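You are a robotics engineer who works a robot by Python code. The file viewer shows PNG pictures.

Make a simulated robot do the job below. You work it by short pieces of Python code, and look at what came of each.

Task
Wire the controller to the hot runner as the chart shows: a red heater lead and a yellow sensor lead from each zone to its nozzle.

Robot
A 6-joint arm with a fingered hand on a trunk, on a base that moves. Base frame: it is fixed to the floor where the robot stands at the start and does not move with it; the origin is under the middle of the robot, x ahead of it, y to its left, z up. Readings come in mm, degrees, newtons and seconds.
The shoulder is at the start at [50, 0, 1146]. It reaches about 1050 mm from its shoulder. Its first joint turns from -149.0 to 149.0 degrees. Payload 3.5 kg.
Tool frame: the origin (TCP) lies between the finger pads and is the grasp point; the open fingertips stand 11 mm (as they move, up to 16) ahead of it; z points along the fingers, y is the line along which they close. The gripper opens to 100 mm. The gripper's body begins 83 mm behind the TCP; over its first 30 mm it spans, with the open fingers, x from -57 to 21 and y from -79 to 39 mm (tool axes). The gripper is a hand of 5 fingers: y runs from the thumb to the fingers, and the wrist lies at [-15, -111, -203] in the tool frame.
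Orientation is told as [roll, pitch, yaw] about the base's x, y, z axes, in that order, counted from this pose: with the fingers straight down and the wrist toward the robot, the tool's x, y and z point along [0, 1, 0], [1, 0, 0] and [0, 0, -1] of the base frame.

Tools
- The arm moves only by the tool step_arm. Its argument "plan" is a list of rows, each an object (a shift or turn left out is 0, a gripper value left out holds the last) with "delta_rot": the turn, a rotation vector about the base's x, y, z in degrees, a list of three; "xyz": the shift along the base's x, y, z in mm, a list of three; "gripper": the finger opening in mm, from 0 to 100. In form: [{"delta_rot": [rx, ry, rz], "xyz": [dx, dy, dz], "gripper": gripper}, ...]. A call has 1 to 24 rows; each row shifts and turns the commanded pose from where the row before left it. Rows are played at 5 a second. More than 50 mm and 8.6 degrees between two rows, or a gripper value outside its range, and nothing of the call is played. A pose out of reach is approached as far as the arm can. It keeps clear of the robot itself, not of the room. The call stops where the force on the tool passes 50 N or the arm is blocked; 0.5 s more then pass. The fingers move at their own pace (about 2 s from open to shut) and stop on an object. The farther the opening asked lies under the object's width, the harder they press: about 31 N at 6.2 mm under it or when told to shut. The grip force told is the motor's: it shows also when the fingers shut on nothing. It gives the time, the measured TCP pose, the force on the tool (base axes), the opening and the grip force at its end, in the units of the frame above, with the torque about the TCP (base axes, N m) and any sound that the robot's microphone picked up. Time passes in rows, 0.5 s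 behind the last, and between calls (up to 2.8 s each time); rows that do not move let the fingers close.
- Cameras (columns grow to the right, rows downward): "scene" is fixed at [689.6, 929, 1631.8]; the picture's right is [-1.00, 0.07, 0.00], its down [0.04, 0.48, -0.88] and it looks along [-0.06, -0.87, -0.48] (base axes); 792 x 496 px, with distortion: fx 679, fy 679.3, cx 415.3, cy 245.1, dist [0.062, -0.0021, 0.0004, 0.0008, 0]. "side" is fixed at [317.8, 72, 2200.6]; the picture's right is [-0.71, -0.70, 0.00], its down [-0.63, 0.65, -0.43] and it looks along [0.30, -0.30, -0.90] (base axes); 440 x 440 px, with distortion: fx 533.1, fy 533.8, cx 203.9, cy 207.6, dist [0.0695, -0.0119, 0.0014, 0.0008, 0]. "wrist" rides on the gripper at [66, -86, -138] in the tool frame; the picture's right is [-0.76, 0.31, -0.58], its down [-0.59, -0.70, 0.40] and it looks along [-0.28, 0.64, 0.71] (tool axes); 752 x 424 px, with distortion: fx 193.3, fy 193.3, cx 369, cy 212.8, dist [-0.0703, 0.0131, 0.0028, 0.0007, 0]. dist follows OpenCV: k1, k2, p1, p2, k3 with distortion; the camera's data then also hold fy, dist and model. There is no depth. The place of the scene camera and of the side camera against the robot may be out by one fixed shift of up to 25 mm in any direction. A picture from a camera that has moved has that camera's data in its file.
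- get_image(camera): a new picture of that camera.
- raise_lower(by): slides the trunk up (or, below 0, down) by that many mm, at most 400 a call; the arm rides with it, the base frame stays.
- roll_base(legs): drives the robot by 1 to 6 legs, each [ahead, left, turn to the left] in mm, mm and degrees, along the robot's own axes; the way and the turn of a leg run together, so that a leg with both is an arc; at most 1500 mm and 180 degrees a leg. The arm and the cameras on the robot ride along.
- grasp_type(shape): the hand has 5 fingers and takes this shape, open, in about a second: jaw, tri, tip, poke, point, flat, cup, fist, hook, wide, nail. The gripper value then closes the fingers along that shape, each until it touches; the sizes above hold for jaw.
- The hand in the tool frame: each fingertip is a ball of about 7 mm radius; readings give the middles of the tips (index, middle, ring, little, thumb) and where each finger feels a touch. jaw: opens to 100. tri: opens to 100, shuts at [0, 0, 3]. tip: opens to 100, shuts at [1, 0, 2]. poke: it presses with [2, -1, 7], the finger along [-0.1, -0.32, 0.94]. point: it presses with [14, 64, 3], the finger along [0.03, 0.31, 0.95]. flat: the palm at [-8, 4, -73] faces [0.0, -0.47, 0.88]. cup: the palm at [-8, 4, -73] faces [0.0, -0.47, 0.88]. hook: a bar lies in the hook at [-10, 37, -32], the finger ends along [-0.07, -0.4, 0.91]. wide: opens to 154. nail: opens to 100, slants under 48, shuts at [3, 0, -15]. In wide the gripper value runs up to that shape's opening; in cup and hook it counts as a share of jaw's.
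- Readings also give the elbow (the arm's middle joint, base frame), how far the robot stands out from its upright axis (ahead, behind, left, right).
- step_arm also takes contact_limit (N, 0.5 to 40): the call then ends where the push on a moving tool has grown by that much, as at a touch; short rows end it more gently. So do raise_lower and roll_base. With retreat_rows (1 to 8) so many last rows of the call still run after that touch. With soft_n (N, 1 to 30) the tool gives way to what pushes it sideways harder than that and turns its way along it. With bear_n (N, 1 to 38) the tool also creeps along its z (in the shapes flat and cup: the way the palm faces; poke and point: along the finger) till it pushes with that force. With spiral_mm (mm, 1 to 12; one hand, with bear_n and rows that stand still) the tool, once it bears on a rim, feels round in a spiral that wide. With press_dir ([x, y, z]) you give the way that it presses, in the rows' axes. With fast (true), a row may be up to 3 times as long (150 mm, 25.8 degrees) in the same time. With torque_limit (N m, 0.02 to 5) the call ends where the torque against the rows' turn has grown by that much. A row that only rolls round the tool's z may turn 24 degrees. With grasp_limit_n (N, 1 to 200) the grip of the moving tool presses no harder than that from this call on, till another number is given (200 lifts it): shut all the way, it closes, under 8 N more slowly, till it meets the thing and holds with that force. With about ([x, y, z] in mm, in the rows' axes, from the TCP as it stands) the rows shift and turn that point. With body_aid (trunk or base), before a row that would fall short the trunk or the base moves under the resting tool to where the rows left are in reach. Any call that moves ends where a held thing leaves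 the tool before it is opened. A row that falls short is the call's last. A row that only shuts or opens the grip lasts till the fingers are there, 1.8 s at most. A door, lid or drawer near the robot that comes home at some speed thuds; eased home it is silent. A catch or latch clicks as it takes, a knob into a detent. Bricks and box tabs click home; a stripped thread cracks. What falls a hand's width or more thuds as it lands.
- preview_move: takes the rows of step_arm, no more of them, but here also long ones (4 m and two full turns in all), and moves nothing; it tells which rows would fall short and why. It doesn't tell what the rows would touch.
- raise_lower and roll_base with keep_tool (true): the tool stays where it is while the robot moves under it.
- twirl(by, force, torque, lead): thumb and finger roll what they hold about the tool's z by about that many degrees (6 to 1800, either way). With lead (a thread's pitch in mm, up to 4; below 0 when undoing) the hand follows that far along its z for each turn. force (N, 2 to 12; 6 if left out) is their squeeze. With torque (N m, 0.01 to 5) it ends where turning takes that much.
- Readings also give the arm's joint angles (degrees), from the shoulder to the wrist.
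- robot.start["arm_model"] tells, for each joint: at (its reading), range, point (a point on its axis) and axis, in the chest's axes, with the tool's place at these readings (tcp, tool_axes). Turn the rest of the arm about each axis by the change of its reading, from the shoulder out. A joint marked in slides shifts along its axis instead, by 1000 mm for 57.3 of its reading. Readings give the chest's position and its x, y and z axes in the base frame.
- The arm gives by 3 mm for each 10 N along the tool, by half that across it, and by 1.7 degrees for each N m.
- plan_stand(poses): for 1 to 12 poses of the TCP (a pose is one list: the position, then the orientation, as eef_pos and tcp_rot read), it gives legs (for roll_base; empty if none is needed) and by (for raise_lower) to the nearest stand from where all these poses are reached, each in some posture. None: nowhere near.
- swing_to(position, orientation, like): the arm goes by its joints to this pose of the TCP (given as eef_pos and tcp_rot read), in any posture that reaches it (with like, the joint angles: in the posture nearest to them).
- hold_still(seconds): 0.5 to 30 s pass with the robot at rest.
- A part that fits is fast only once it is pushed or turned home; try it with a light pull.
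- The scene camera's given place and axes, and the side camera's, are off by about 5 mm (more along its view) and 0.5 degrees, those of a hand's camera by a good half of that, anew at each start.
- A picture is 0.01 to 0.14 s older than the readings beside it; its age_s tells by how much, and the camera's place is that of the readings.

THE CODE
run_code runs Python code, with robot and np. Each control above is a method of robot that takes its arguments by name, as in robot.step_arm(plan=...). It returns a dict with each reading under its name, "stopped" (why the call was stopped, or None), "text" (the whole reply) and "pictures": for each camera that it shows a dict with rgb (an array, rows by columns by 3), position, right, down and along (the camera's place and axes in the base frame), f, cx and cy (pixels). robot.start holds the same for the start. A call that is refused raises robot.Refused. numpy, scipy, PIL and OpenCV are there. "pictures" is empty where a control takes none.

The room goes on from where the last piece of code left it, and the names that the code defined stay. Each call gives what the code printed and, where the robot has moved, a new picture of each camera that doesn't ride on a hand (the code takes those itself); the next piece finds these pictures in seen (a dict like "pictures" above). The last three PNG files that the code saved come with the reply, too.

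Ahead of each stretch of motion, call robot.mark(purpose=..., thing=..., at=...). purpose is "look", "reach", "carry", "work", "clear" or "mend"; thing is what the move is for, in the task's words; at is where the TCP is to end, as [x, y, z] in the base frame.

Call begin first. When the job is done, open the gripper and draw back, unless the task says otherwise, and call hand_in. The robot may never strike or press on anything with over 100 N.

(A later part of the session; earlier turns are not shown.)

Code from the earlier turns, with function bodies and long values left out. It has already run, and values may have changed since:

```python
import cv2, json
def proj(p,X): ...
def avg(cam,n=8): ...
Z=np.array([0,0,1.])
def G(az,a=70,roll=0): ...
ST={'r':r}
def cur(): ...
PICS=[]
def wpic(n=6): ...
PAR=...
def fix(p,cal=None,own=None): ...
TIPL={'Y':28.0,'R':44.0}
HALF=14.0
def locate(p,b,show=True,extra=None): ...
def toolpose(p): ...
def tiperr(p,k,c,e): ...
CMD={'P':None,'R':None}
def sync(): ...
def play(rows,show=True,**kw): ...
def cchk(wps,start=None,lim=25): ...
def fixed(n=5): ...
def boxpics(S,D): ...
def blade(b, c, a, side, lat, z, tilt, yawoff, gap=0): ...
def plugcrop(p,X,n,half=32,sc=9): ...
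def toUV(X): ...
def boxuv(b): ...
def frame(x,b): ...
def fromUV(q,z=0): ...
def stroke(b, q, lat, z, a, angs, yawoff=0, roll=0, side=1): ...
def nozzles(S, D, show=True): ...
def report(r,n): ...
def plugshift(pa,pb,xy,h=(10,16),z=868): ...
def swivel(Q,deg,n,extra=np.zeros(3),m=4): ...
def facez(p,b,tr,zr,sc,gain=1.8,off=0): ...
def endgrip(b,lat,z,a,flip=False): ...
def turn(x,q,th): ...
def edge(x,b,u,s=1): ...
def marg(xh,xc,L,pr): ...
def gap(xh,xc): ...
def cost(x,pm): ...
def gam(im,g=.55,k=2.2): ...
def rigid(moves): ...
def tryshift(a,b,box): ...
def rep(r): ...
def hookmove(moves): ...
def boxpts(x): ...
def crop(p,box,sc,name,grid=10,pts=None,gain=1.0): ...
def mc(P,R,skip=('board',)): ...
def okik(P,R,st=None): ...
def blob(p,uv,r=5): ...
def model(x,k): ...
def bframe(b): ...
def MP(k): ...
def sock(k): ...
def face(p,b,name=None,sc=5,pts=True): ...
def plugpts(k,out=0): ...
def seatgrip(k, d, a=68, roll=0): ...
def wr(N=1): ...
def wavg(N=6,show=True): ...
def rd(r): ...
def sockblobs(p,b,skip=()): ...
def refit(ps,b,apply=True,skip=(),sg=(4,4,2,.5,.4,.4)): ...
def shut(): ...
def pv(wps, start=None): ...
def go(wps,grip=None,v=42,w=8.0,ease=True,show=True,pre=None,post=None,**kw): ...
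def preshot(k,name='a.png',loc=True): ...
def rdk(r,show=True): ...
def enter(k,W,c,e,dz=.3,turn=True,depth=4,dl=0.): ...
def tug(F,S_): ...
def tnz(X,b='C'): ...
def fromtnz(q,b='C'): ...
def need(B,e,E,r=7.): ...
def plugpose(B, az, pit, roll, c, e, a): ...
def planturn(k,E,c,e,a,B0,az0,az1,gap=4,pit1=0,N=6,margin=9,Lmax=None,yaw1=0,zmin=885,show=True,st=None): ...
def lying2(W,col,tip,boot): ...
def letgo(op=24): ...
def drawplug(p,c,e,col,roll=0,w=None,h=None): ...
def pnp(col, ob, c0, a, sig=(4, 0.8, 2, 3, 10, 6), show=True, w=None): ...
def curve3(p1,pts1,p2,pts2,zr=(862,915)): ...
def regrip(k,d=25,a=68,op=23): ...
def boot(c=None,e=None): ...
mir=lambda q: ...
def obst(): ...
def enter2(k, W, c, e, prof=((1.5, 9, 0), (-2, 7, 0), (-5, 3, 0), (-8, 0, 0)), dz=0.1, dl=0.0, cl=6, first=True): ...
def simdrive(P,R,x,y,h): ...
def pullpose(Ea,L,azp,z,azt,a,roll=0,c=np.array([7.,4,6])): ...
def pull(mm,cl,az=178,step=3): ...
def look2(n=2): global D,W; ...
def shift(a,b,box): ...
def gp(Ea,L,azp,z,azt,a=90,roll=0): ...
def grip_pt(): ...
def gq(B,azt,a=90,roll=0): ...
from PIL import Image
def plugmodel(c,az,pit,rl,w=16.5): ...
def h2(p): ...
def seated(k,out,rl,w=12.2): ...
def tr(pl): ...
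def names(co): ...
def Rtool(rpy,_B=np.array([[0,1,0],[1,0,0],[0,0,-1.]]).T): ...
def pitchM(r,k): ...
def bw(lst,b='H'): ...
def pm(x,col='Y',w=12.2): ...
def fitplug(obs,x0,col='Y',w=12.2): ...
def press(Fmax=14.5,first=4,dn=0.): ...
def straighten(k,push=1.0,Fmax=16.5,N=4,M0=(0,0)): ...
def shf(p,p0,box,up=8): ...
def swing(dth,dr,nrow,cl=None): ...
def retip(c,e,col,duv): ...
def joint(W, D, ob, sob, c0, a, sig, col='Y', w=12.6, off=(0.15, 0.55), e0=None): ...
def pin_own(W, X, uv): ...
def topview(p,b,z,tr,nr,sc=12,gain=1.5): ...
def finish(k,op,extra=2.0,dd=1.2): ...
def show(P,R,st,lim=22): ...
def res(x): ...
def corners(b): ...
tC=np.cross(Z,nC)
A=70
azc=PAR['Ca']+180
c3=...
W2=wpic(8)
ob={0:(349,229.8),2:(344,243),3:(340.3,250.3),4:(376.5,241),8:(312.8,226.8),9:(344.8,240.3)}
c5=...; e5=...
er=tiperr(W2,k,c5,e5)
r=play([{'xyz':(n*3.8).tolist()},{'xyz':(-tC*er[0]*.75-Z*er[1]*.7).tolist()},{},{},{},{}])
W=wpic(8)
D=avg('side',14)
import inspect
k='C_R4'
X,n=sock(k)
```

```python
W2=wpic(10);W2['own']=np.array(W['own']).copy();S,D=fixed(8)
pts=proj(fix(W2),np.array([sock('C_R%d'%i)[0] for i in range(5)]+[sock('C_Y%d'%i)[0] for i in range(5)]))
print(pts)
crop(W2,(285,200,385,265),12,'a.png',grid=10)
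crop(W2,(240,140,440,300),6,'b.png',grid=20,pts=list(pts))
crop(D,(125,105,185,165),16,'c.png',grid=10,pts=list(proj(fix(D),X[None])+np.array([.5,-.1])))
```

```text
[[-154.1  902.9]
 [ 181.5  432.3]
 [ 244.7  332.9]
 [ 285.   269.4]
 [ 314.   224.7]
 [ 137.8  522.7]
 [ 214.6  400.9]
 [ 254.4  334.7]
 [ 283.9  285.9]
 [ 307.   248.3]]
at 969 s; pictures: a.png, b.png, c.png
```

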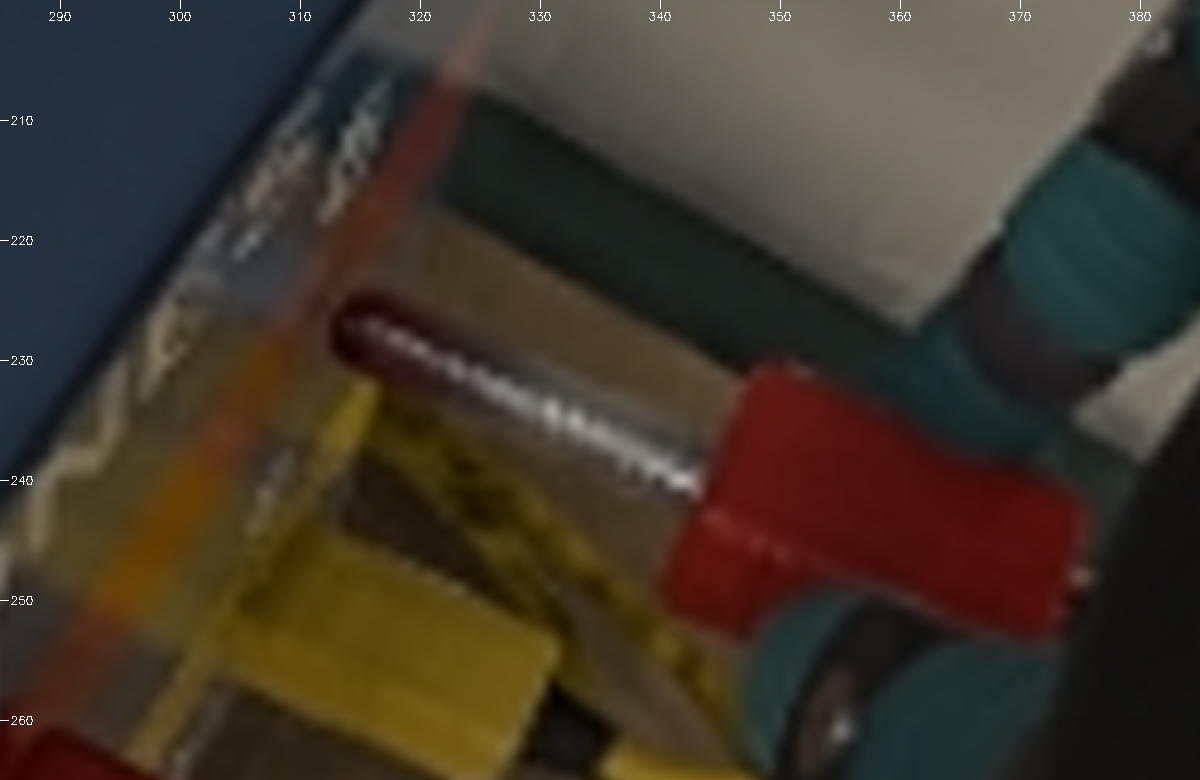

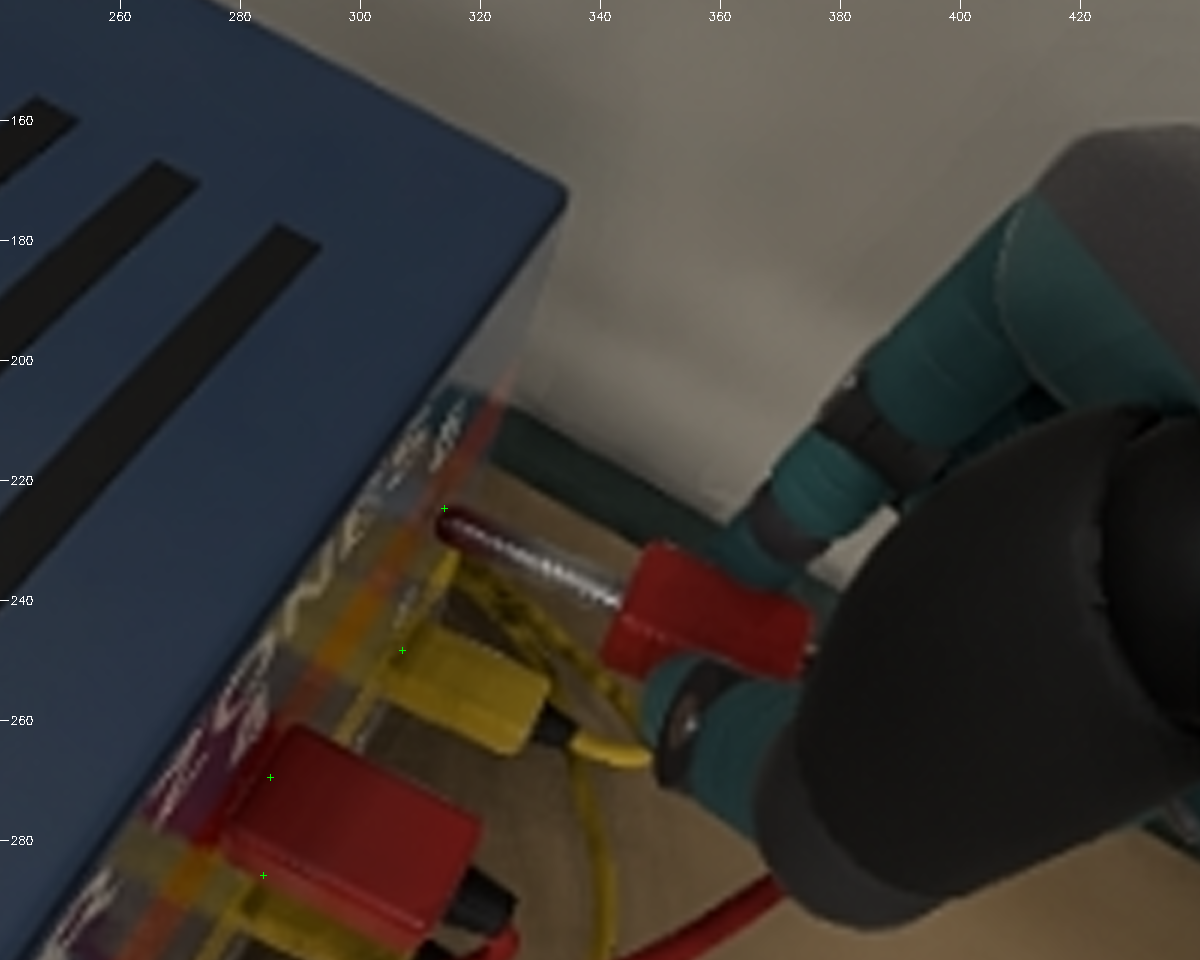

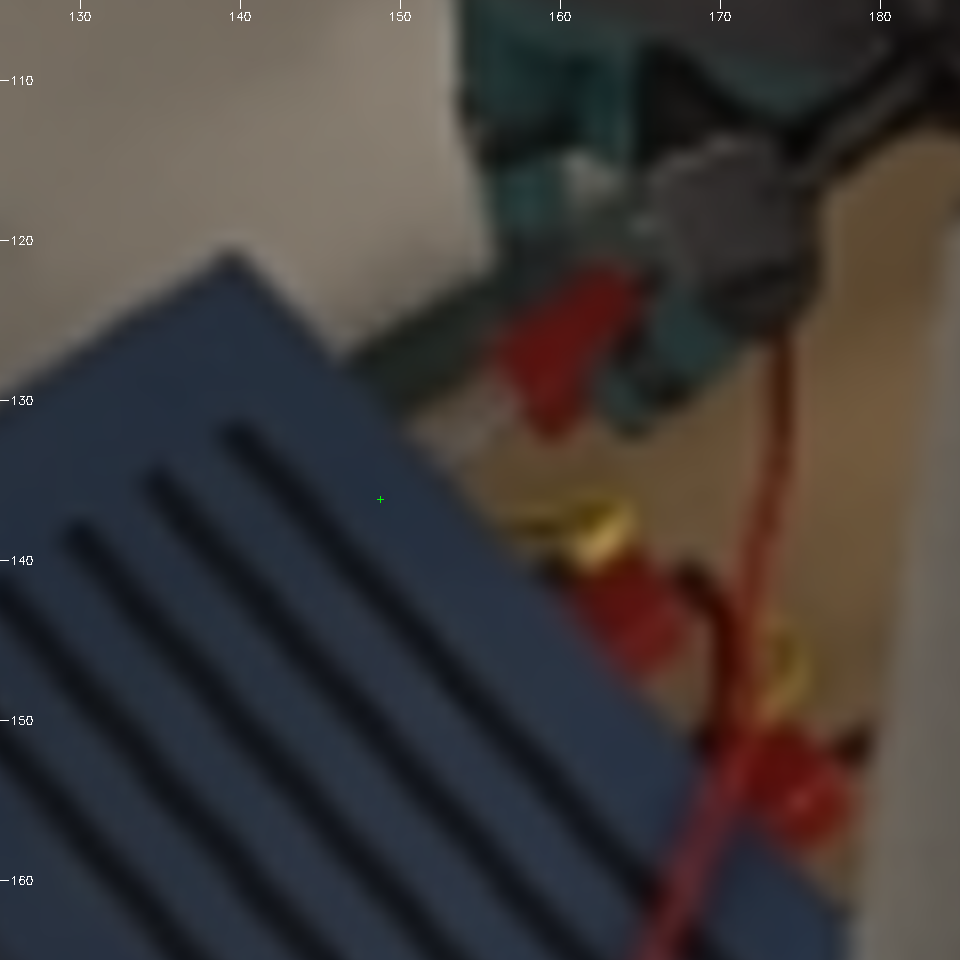

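```python
Wp=PICS[-3];print(Wp['own'],Wp['P'])
def overlay(Wx,name,box=(255,160,365,300),sc=8):
    q=fix(Wx);im=crop(Wx,box,sc,None,grid=10,gain=1.5)
    def L(a,b,col):
        pts=proj(q,np.linspace(a,b,12));pts=((pts-np.array(box[:2]))*sc).round().astype(np.int32)
        cv2.polylines(im,[pts],False,col,1)
    o,t,up,nn=bframe('C');hw=PAR['Cw']/2
    F=lambda a,z,d=0:o+t*a+up*(z-935)+nn*d
    L(F(20,PAR['Ct']),F(hw,PAR['Ct']),(0,255,255));L(F(hw,PAR['Ct']),F(hw,PAR['Ct'],-60),(0,255,255));L(F(hw,PAR['Ct']),F(hw,PAR['Cb']),(0,255,255))
    L(F(20,PAR['CzR']),F(hw,PAR['CzR']),(0,255,0));L(F(20,PAR['CzY']),F(hw,PAR['CzY']),(0,255,0))
    for kk,w in (('C_R3',8),('C_Y4',6.3)):
        c=MP(kk)
        for d in (0,28):
            cs=[c+t*i*w+up*j*w+nn*d for i,j in ((1,1),(1,-1),(-1,-1),(-1,1),(1,1))]
            for a,b in zip(cs,cs[1:]): L(a,b,(255,255,255))
    c=MP('C_R4');cs=[c+(t*np.cos(a)+up*np.sin(a))*3.5 for a in np.linspace(0,2*np.pi,13)]
    for a,b in zip(cs,cs[1:]): L(a,b,(255,0,255))
    Image.fromarray(im).save(name)
W2['own']=np.array(Wp['own']).copy();print(proj(fix(W2),X))
overlay(Wp,'a.png');overlay(W2,'b.png')
```

```text
[ 1.4 -0.7 -0.3  0.1  0.  -0. ] [ 966.  -448.7  965.9]
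[[313.1 225.8]]
at 969 s; pictures: a.png, b.png
```

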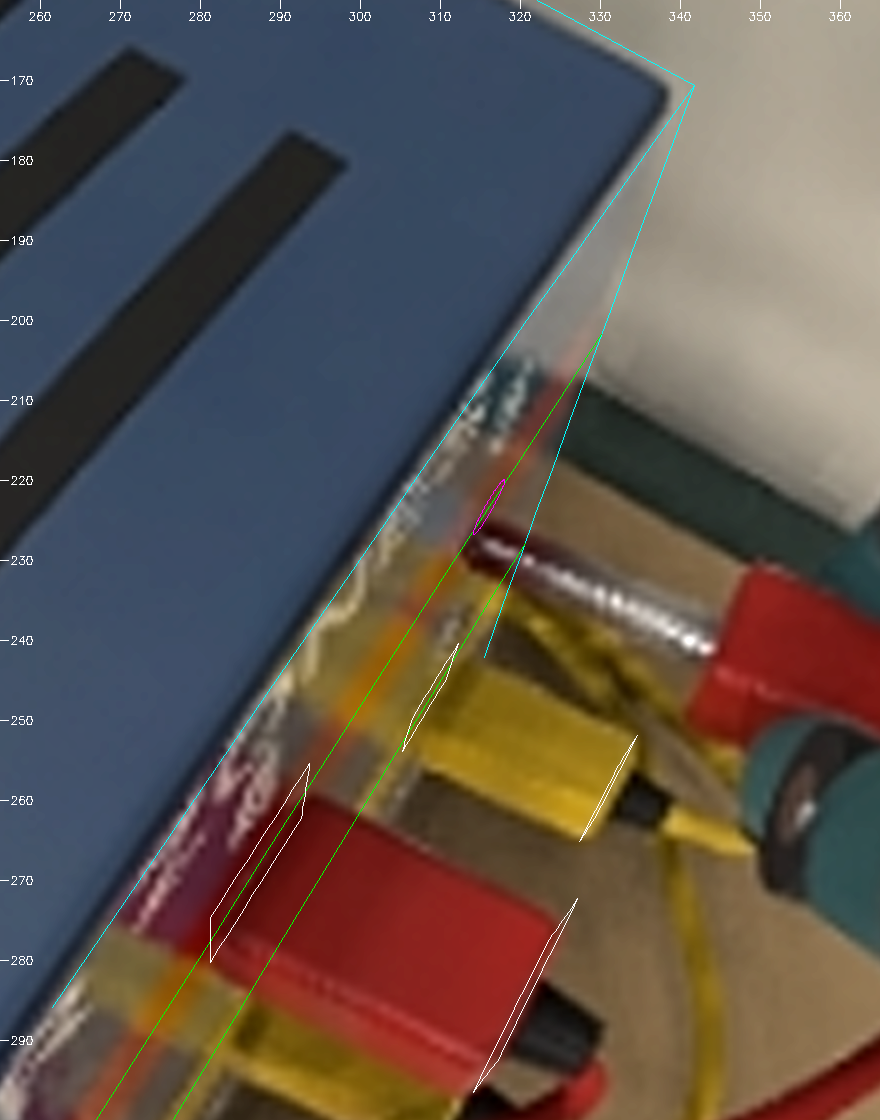

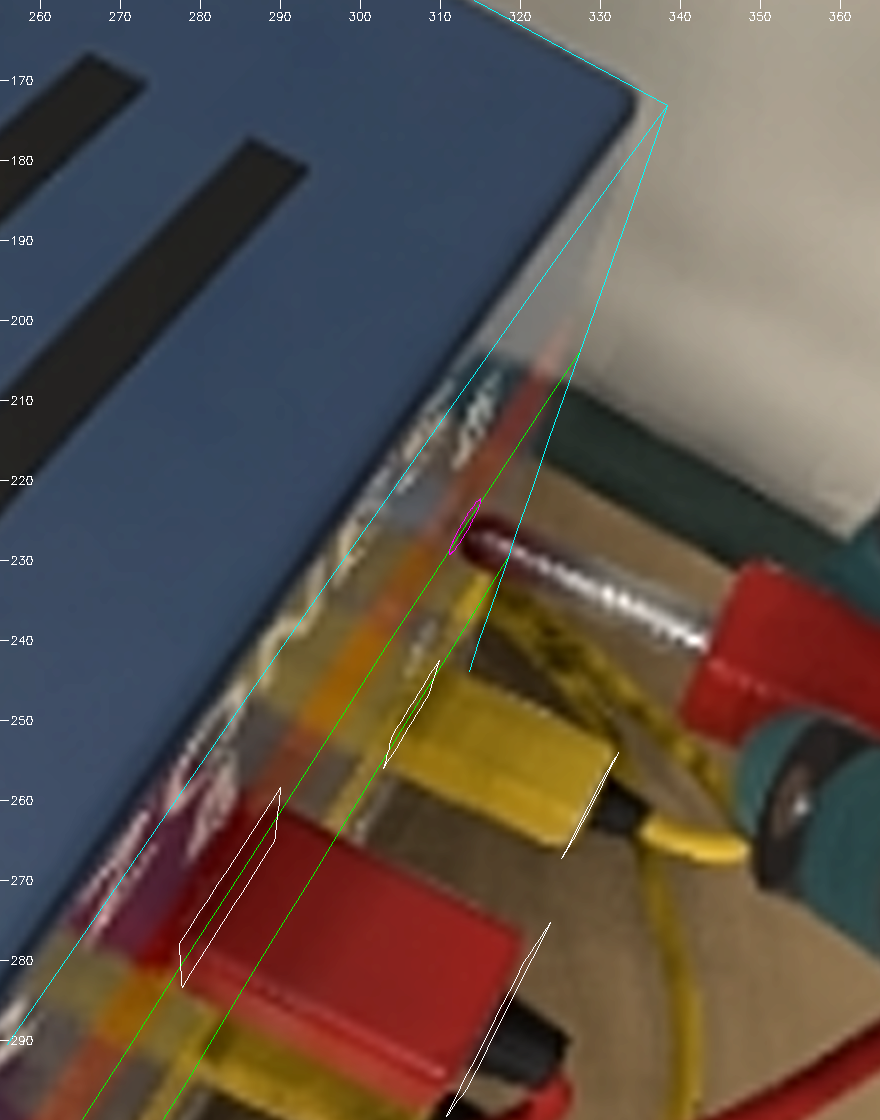

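```python
W=W2;W['own']=np.array(Wp['own']).copy();pin_own(W,X,(311.5,225.0))
ob={8:(312.5,226.1),9:(343.6,239.9),0:(348.3,229.8),2:(343.2,242.5),3:(339.8,250),4:(375.8,241)}
sob=[(152.7,133.3),(156,130.8)]
c6,e6=joint(W,D,ob,sob,c3,A,(4,1.2,1.2,8,2,8),col='R',w=16,off=(.5,-.1),e0=np.array([0,0,0,-2,4.5,3.]))
tiperr(W,k,c6,e6);tiperr(W,k,c5,e5)
print(c6,e6,c5,e5)
P,R=toolpose(W)
crop(D,(140,115,175,150),26,'c.png',grid=5,pts=list(proj(fix(D),np.array([P+R@(c6+e6*s) for s in (-14,0,14,24,34,44)]+[X]+[MP('C_R3')+n*s for s in (14,28)]))+np.array([.5,-.1])),gain=1.5)
r=ST['r'];print(r['force'],r.get('mean force'),r['moment'])
```

```text
own [ 1.3 -2.2 -0.4  0.1  0.  -0. ] [[311.5 225. ]]
fwd,lat,up,yaw,pitch,roll [-0.7  0.3 -0.7 -3.8  4.4  2.1] res [ 0.3  0.2 -0.1 -0.3  0.7 -2.  -0.3  0.6 -2.   1.2  1.3 -0.3  0.3  0.3]
C_R4 tip: right -0.54 up 0.06 gap 1.41 | axis right -3.9 up -0.2 deg
C_R4 tip: right -1.21 up 0.60 gap 2.10 | axis right -4.8 up 0.1 deg
[0.6 3.2 5. ] [ 1.  -0.1  0.3] [0.  3.3 4.5] [ 1.  -0.1  0.3]
[-0.4, 0.3, 0.0] [-0.66, 0.87, 0.43] [0.01, 0.01, -0.04]
at 969 s; pictures: c.png
```

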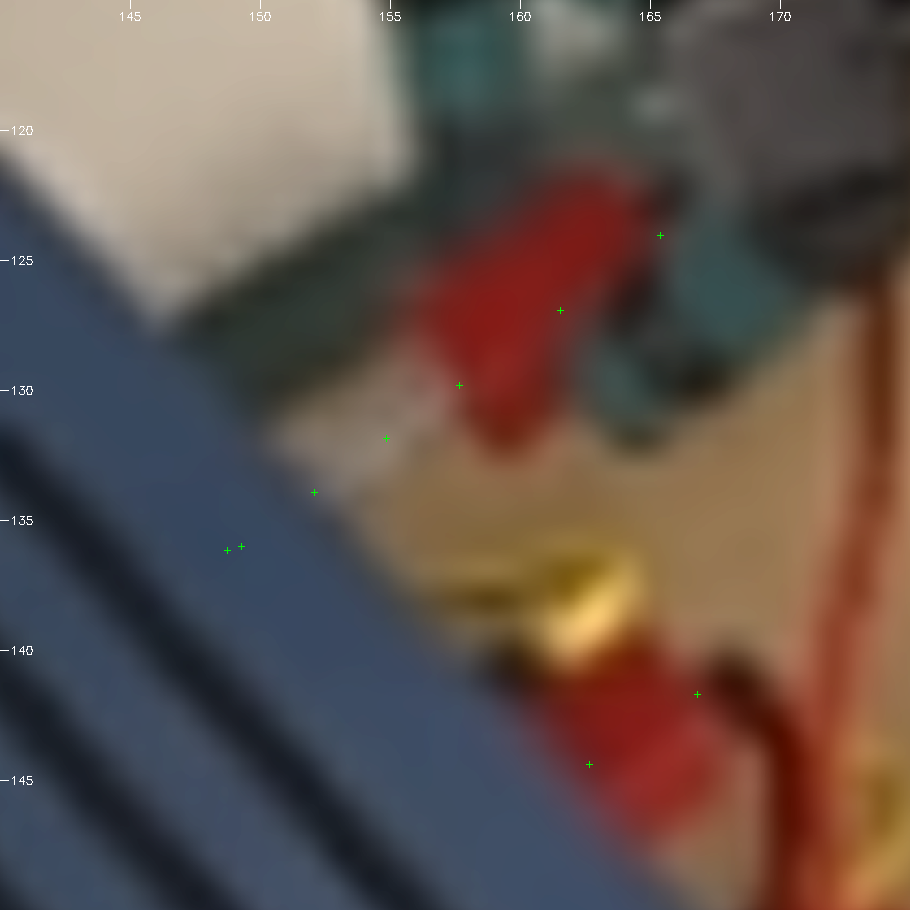

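```python
Spre=S
ok=enter(k,W,c6,e6,dz=.1,dl=.4,depth=8);print(ok,cur()[0])
Wn=wpic(5);crop(Wn,(270,185,400,285),8,'a.png',grid=10,gain=1.4)
```

```text
C_R4 tip: right -0.54 up 0.06 gap 1.41 | axis right -3.9 up -0.2 deg
depth 8.6 axial -0.2 side 0.1 up -0.1 yaw@pin 0.042 tips [1.4, 14.6, 2.5] [-0.5, -10.0, 2.1] [] 
True [ 966.7 -441.9  966. ]
at 971 s; pictures: scene, side, a.png
```

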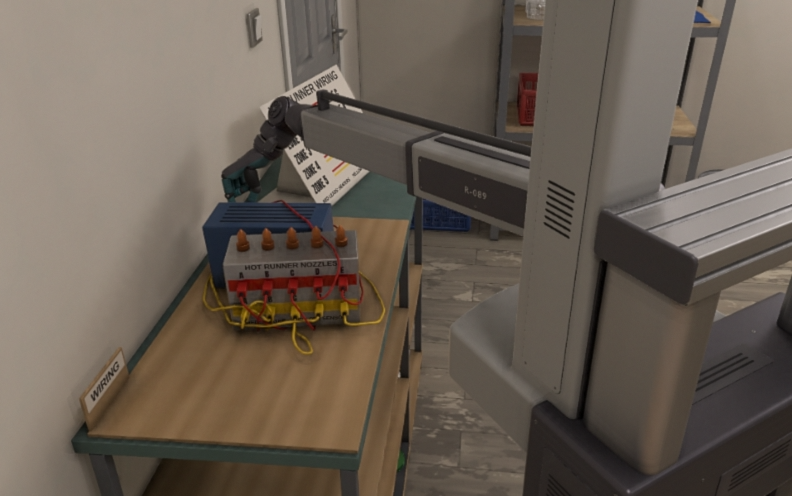

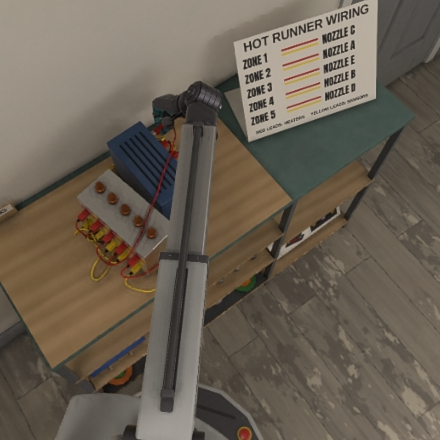

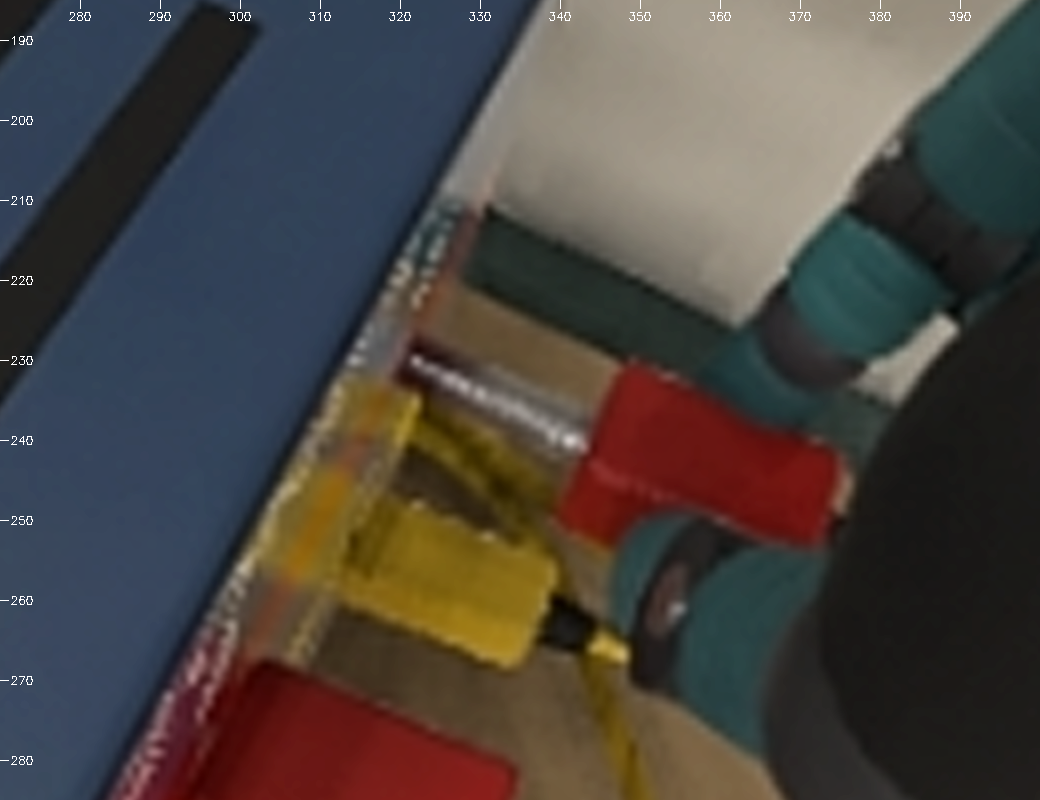

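```python
ok,F,S_=press(Fmax=12.);print(ok,F,S_)
Wn=wpic(5);crop(Wn,(290,185,420,285),8,'a.png',grid=10,gain=1.4)
```

```text
depth 23.6 axial 1.9 side 0.0 up 0.9 yaw@pin 0.051 tips [1.4, 14.7, 3.2] [0.1, -9.0, 2.2] [] STOP
depth 25.7 axial 10.1 side 4.3 up 0.2 yaw@pin 0.036 tips [1.4, 14.7, 3.2] [-1.7, -9.1, 1.5] [] 
  M (np.float64(-0.008), np.float64(0.065))
depth 26.3 axial 11.3 side 5.6 up 1.5 yaw@pin 0.070 tips [1.4, 14.7, 3.2] [-1.7, -9.1, 1.5] [] 
  M (np.float64(-0.004), np.float64(0.102))
depth 29.0 axial 12.7 side 6.6 up 0.3 yaw@pin 0.109 tips [-0.1, 17.2, 2.9] [-1.4, -7.6, 2.1] [] 
  M (np.float64(-0.015), np.float64(0.136))
False 12.66773129266196 6.633448596400316
at 975 s; pictures: scene, side, a.png
```

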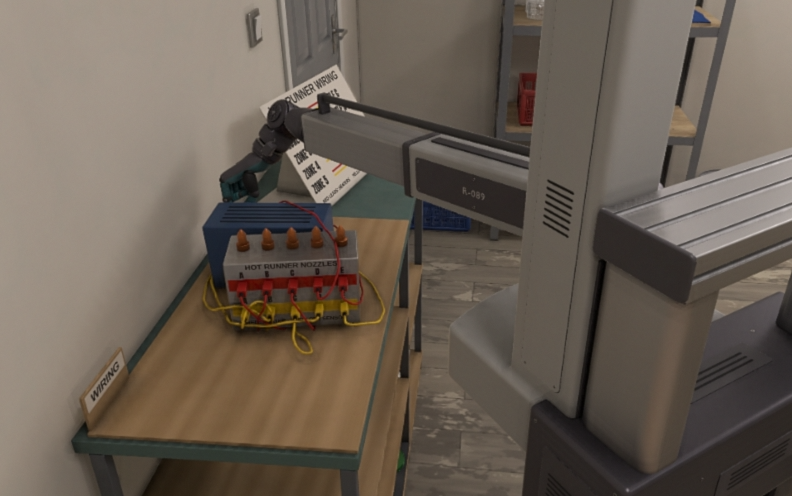

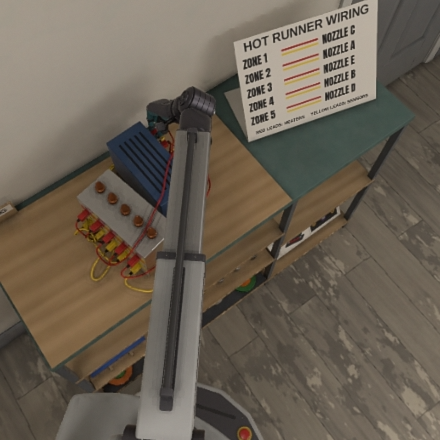

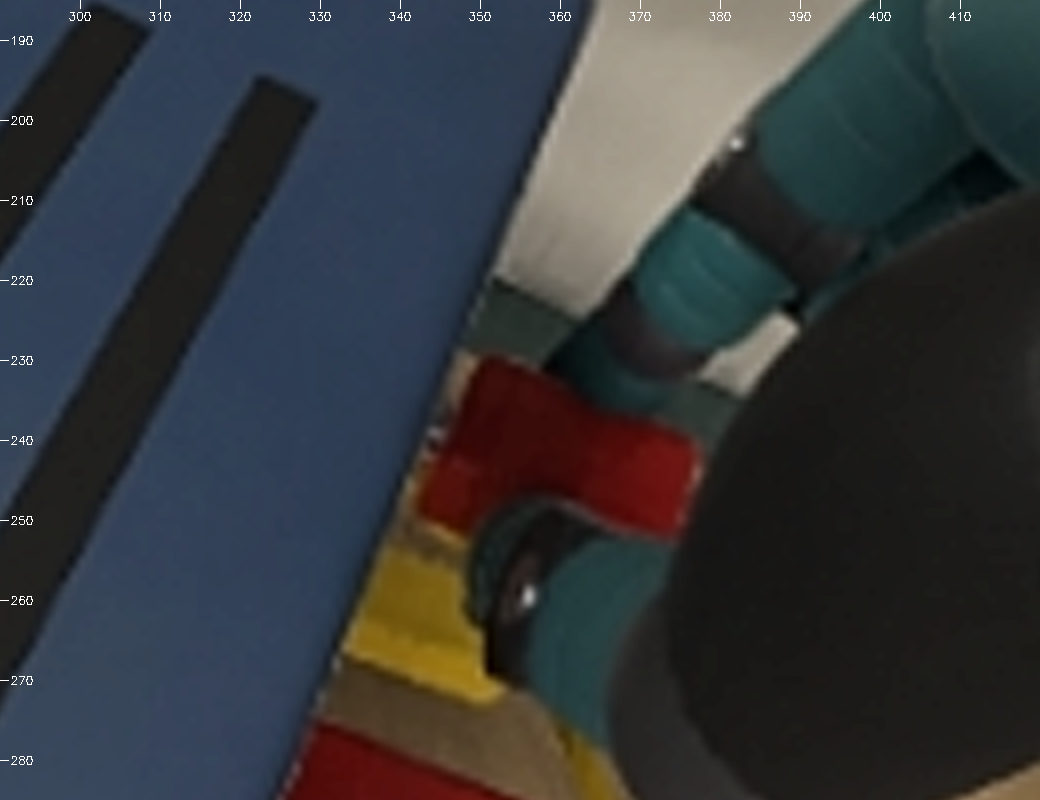

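```python
ok,F,S_=straighten(k,push=.9,N=4,Fmax=14.5,M0=(0,.04));print(ok,F,S_)
Wn=wpic(5);crop(Wn,(290,185,420,285),8,'a.png',grid=10,gain=1.4)
S,D=fixed(4);print(shf(S,Spre,(200,198,260,232)))
```

```text
depth 31.5 axial 9.5 side 1.9 up 1.3 yaw@pin 0.021 tips [-0.5, 16.0, 3.8] [0.0, -7.5, 2.6] ['heard: snap'] 
    (np.float64(-0.029), np.float64(0.067))
True 9.524526371390737 1.905379587055882
[-0.41, 0.47, 0.95]
at 975 s; pictures: scene, side, a.png
```

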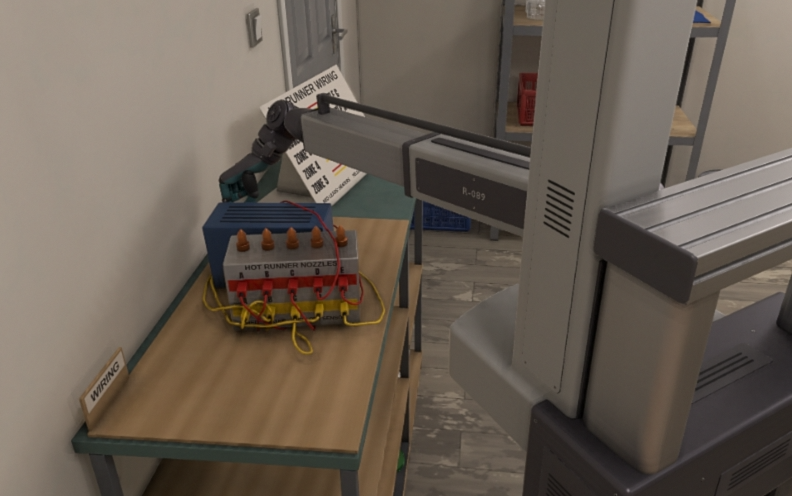

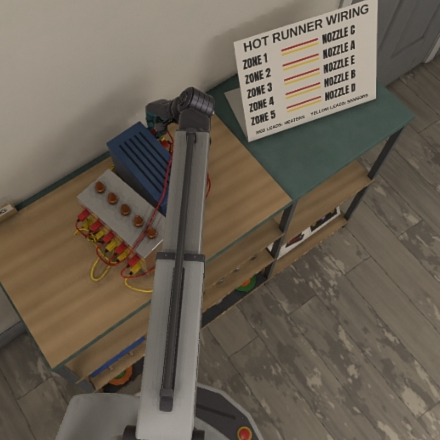

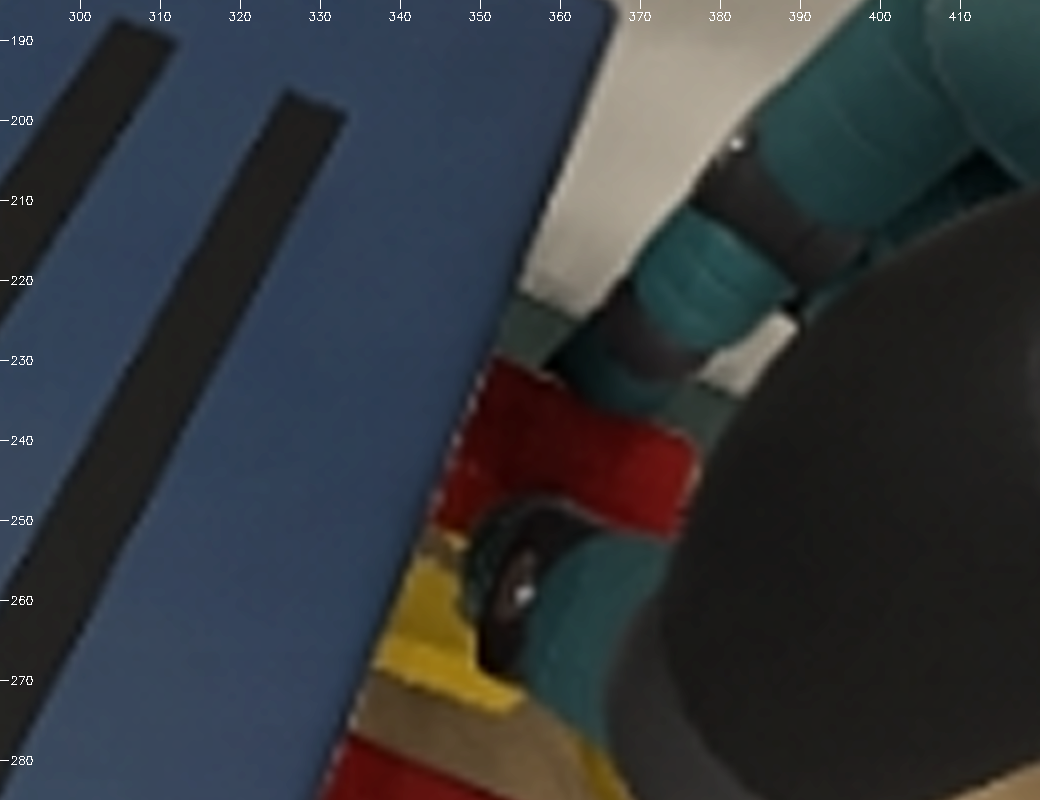

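```python
ok=finish(k,26,extra=2.4,dd=2.2);print(ok,cur()[0])
Wn=wpic(6);crop(Wn,(290,185,420,285),8,'a.png',grid=10,gain=1.4)
Image.fromarray(np.clip(Wn['rgb']*1.4,0,255).astype(np.uint8)).resize((1504,848),Image.LANCZOS).save('b.png')
S,D=fixed(5);print(shf(S,Spre,(200,198,260,232)))
crop(D,(100,70,240,290),5,'c.png',grid=20,gain=1.4)
```

```text
depth 32.4 axial 12.4 side 4.7 up 1.6 yaw@pin 0.077 tips [-0.5, 16.0, 3.8] [0.0, -7.5, 2.6] [] 
depth 29.1 axial -1.5 side -2.5 up -0.9 yaw@pin 0.052 tips [1.4, 14.3, 2.5] [0.7, -9.0, 1.5] [] 
True [ 968.1 -421.7  967.2]
[-0.33, 0.29, 0.95]
at 977 s; pictures: scene, side, a.png, b.png, c.png
```

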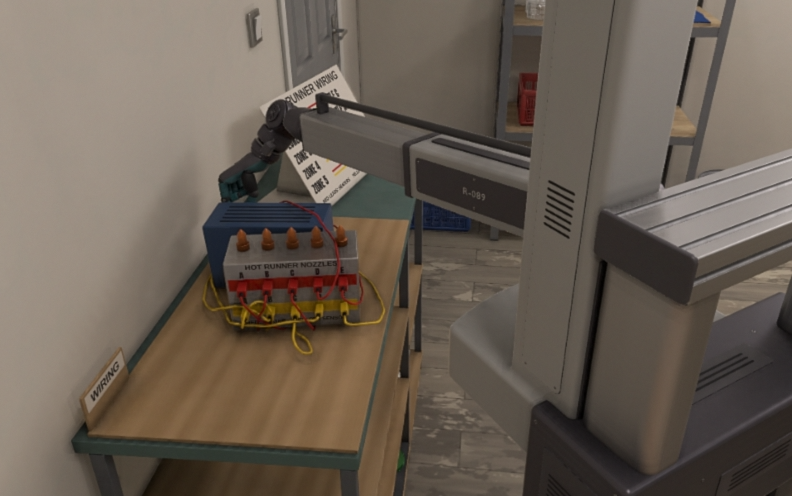

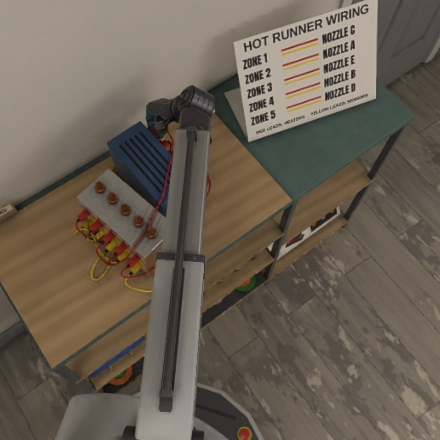

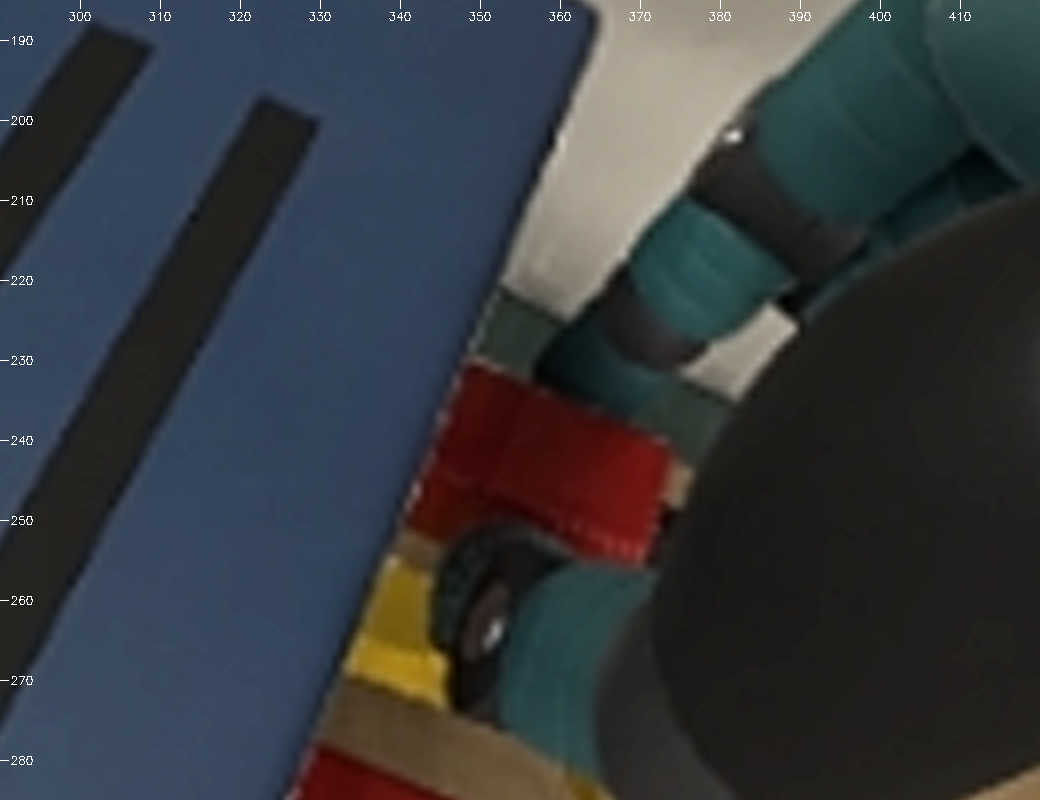

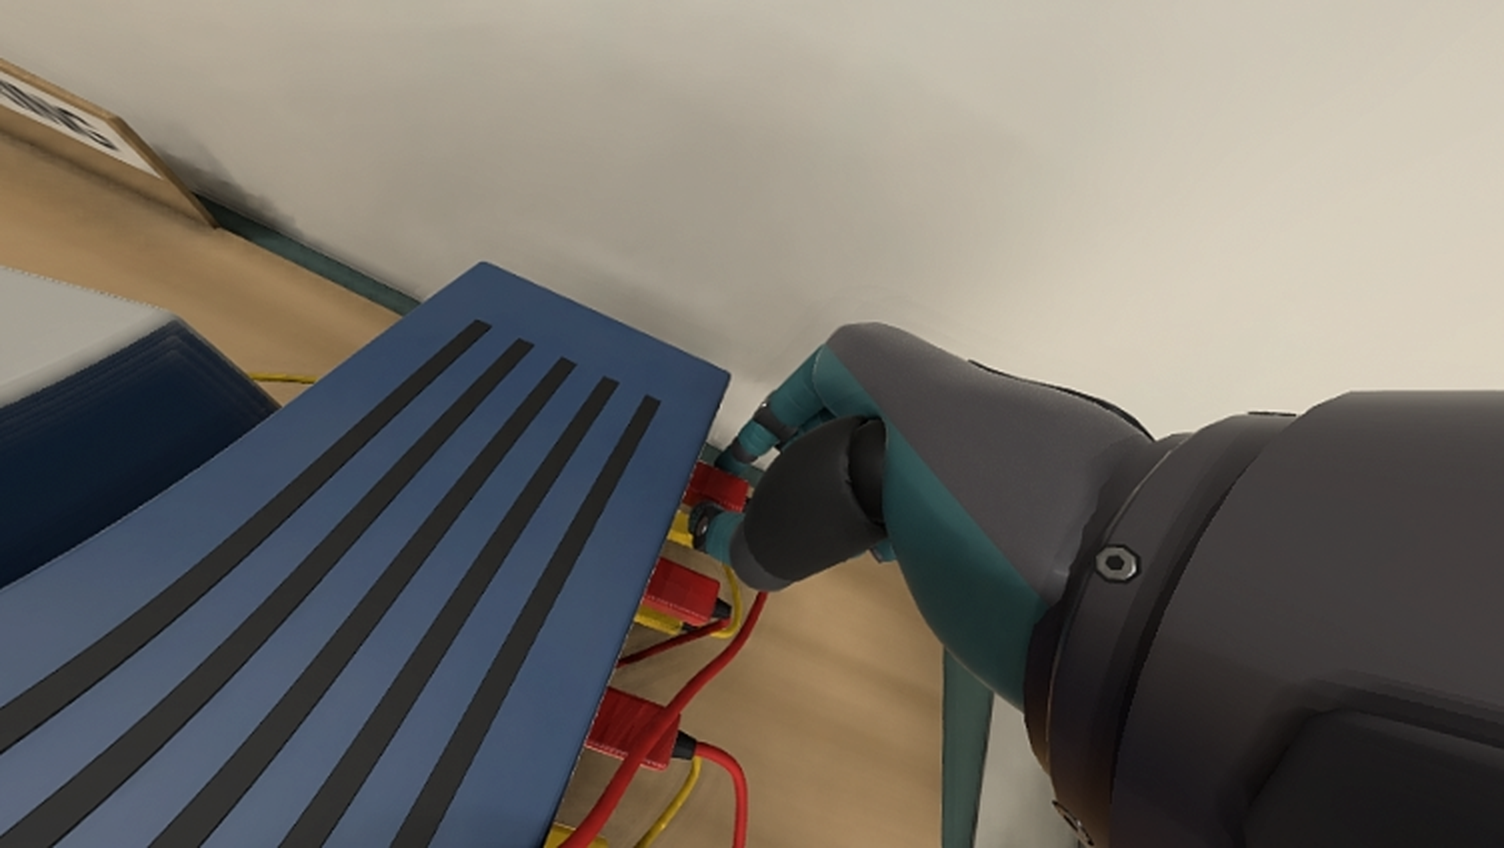

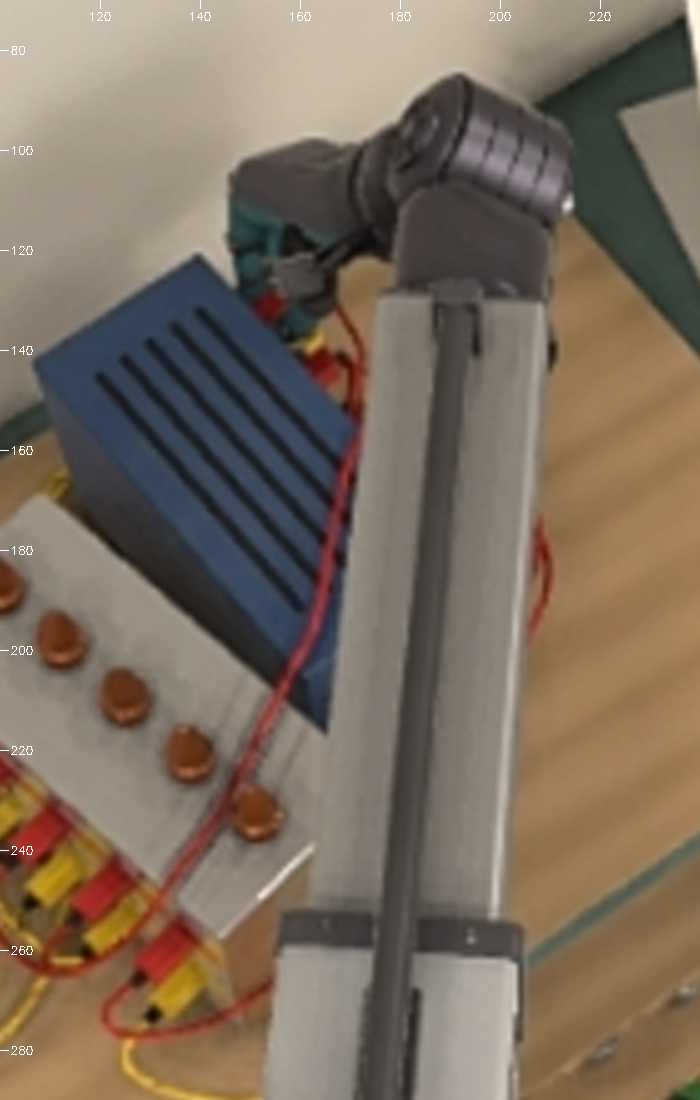

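```python
P,R=cur();print(tnz(P),R.round(2),azc)
r=ST['r'];print(r['text'])
```

```text
[ 85.3  17.  967.2] [[ 0.2  1.   0. ]
 [ 0.9 -0.2  0.3]
 [ 0.3 -0.  -1. ]] 82.83973766229454
t: 977.3
eef_pos: [968.1, -421.7, 967.2]
tcp_rot: [16.0, 2.0, -10.5]
force: [0.2, 0.1, 0.5]
moment: [-0.03, 0.02, -0.02]
grip_width: 20.0
grasp_force: 0.0
shape: tip
fingertips: [[1.1, 17.4, 2.2], [-7.7, -15.5, -49.1], [-22.7, -19.0, -54.5], [-31.5, -17.1, -63.4], [1.4, -12.3, 3.7]]
touch: [-, -, -, -, [2.0, -4.7, 3.1]]
joint angles: [-12.7, 86.8, 0.0, 16.2, 34.7, -69.5, -40.8]
elbow: [787.6, -399.0, 1168.0]
joints allow a turn about the tool's z of: [110.0, -30.0]
trunk travel left (down, up): [-699.0, 11.0]
robot x, y, heading: [333.1, 153.3, -62.2]
stands out: [883.0, 350.0, 325.0, 318.0]
chest position: [335.0, 152.8, 1202.0]
chest axes: [[0.4667, -0.8844, 0.0003], [0.8844, 0.4667, -0.001], [0.0008, 0.0007, 1.0]]
stops so far: 1, the hardest at 51 N
at 977 s; pictures: none, as the robot has not moved
```

```python
q0=tnz(CMD['P'])
wps=[(fromtnz(q0+[0,4,32]),CMD['R']),(fromtnz([70,45,1035]),G(azc-2,73)),(fromtnz([20,85,1050]),G(azc-6,70))]
print(cchk(wps),pv(wps),obst().keys())
```

```text
rows 5 ok min [-12.8  87.  762.6  34.4 -78.  -41.6] max [ -4.7  92.5 770.2  39.  -69.5 -39.9]
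clearance {'C': (8, 'thumb', 0), 'C_R3': (2, 'thumb', 0), 'C_R4': (15, 'thumb', 0), 'loopR1': (18, 'thumb', 0)}
True (True, 'every row is in reach') dict_keys(['H', 'noz', 'H_Y4', 'H_Y2', 'H_Y0', 'H_Y1', 'H_R1', 'H_R4', 'H_R0', 'H_Y3', 'H_R2', 'H_R3', 'C', 'C_Y2', 'C_Y4', 'C_Y3', 'C_Y0', 'C_Y1', 'C_R0', 'C_R1', 'C_R3', 'C_R2', 'C_R4', 'chart', 'wall', 'sign', 'board', 'loopR3', 'loopR2', 'loopR1'])
at 977 s; pictures: scene, side
```

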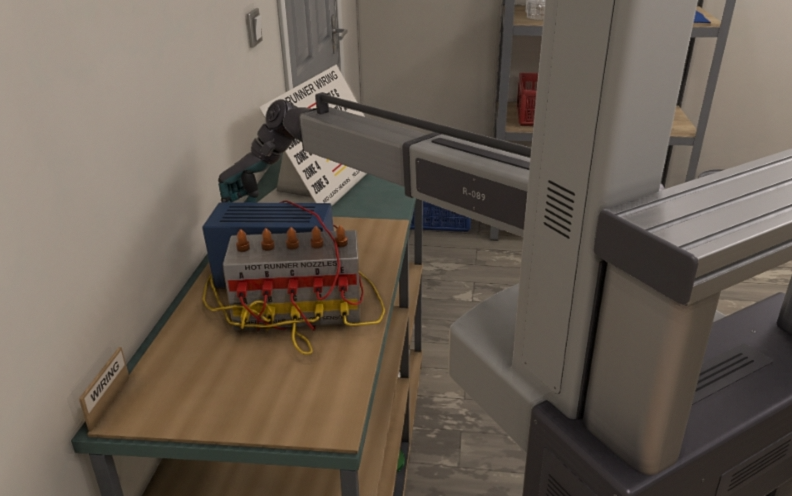

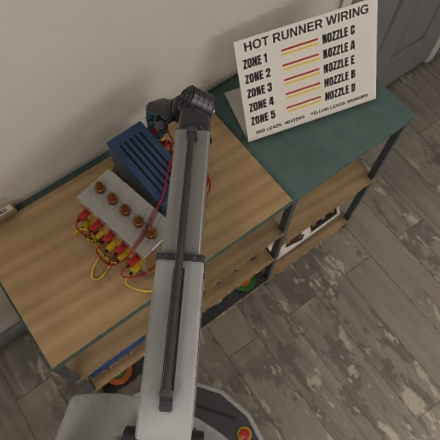

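```python
wps=[(fromtnz(q0+[0,4,32]),CMD['R']),(fromtnz([72,42,1045]),G(azc-2,73)),(fromtnz([20,90,1060]),G(azc-6,70))]
robot.mark(purpose='clear',thing='red heater plug in zone 5',at=wps[-1][0].tolist())
r=go(wps,grip=29,v=30)
W=wpic(10)
Image.fromarray(np.clip(W['rgb']*1.4,0,255).astype(np.uint8)).resize((1504,848),Image.LANCZOS).save('b.png')
try: print(locate(W,'C'))
except Exception as ex: print(ex)
print(W.get('own'))
S,D=fixed(6);print(shf(S,Spre,(200,198,260,232)))
crop(W,(180,180,400,424),5,'a.png',grid=20,gain=1.5)
```

```text
t 979.1 pos [893.9, -485.7, 1059.2] rpy [20.1, -0.2, -13.1] F [-1.0, -0.2, -0.1] w 32.2 0.1 q [-4.3, 93.0, 0.0, 16.5, 39.3, -78.6, -40.8]  
    joints allow a turn about the tool's z of: [110.0, -20.0] | stops so far: 1, the hardest at 51 N
own [0.29, -1.32, -0.29, 0.1, -0.02, -0.12] corr 0.63
None
[ 0.3 -1.3 -0.3  0.1 -0.  -0.1]
[-0.05, 0.1, 0.98]
at 979 s; pictures: scene, side, b.png, a.png
```

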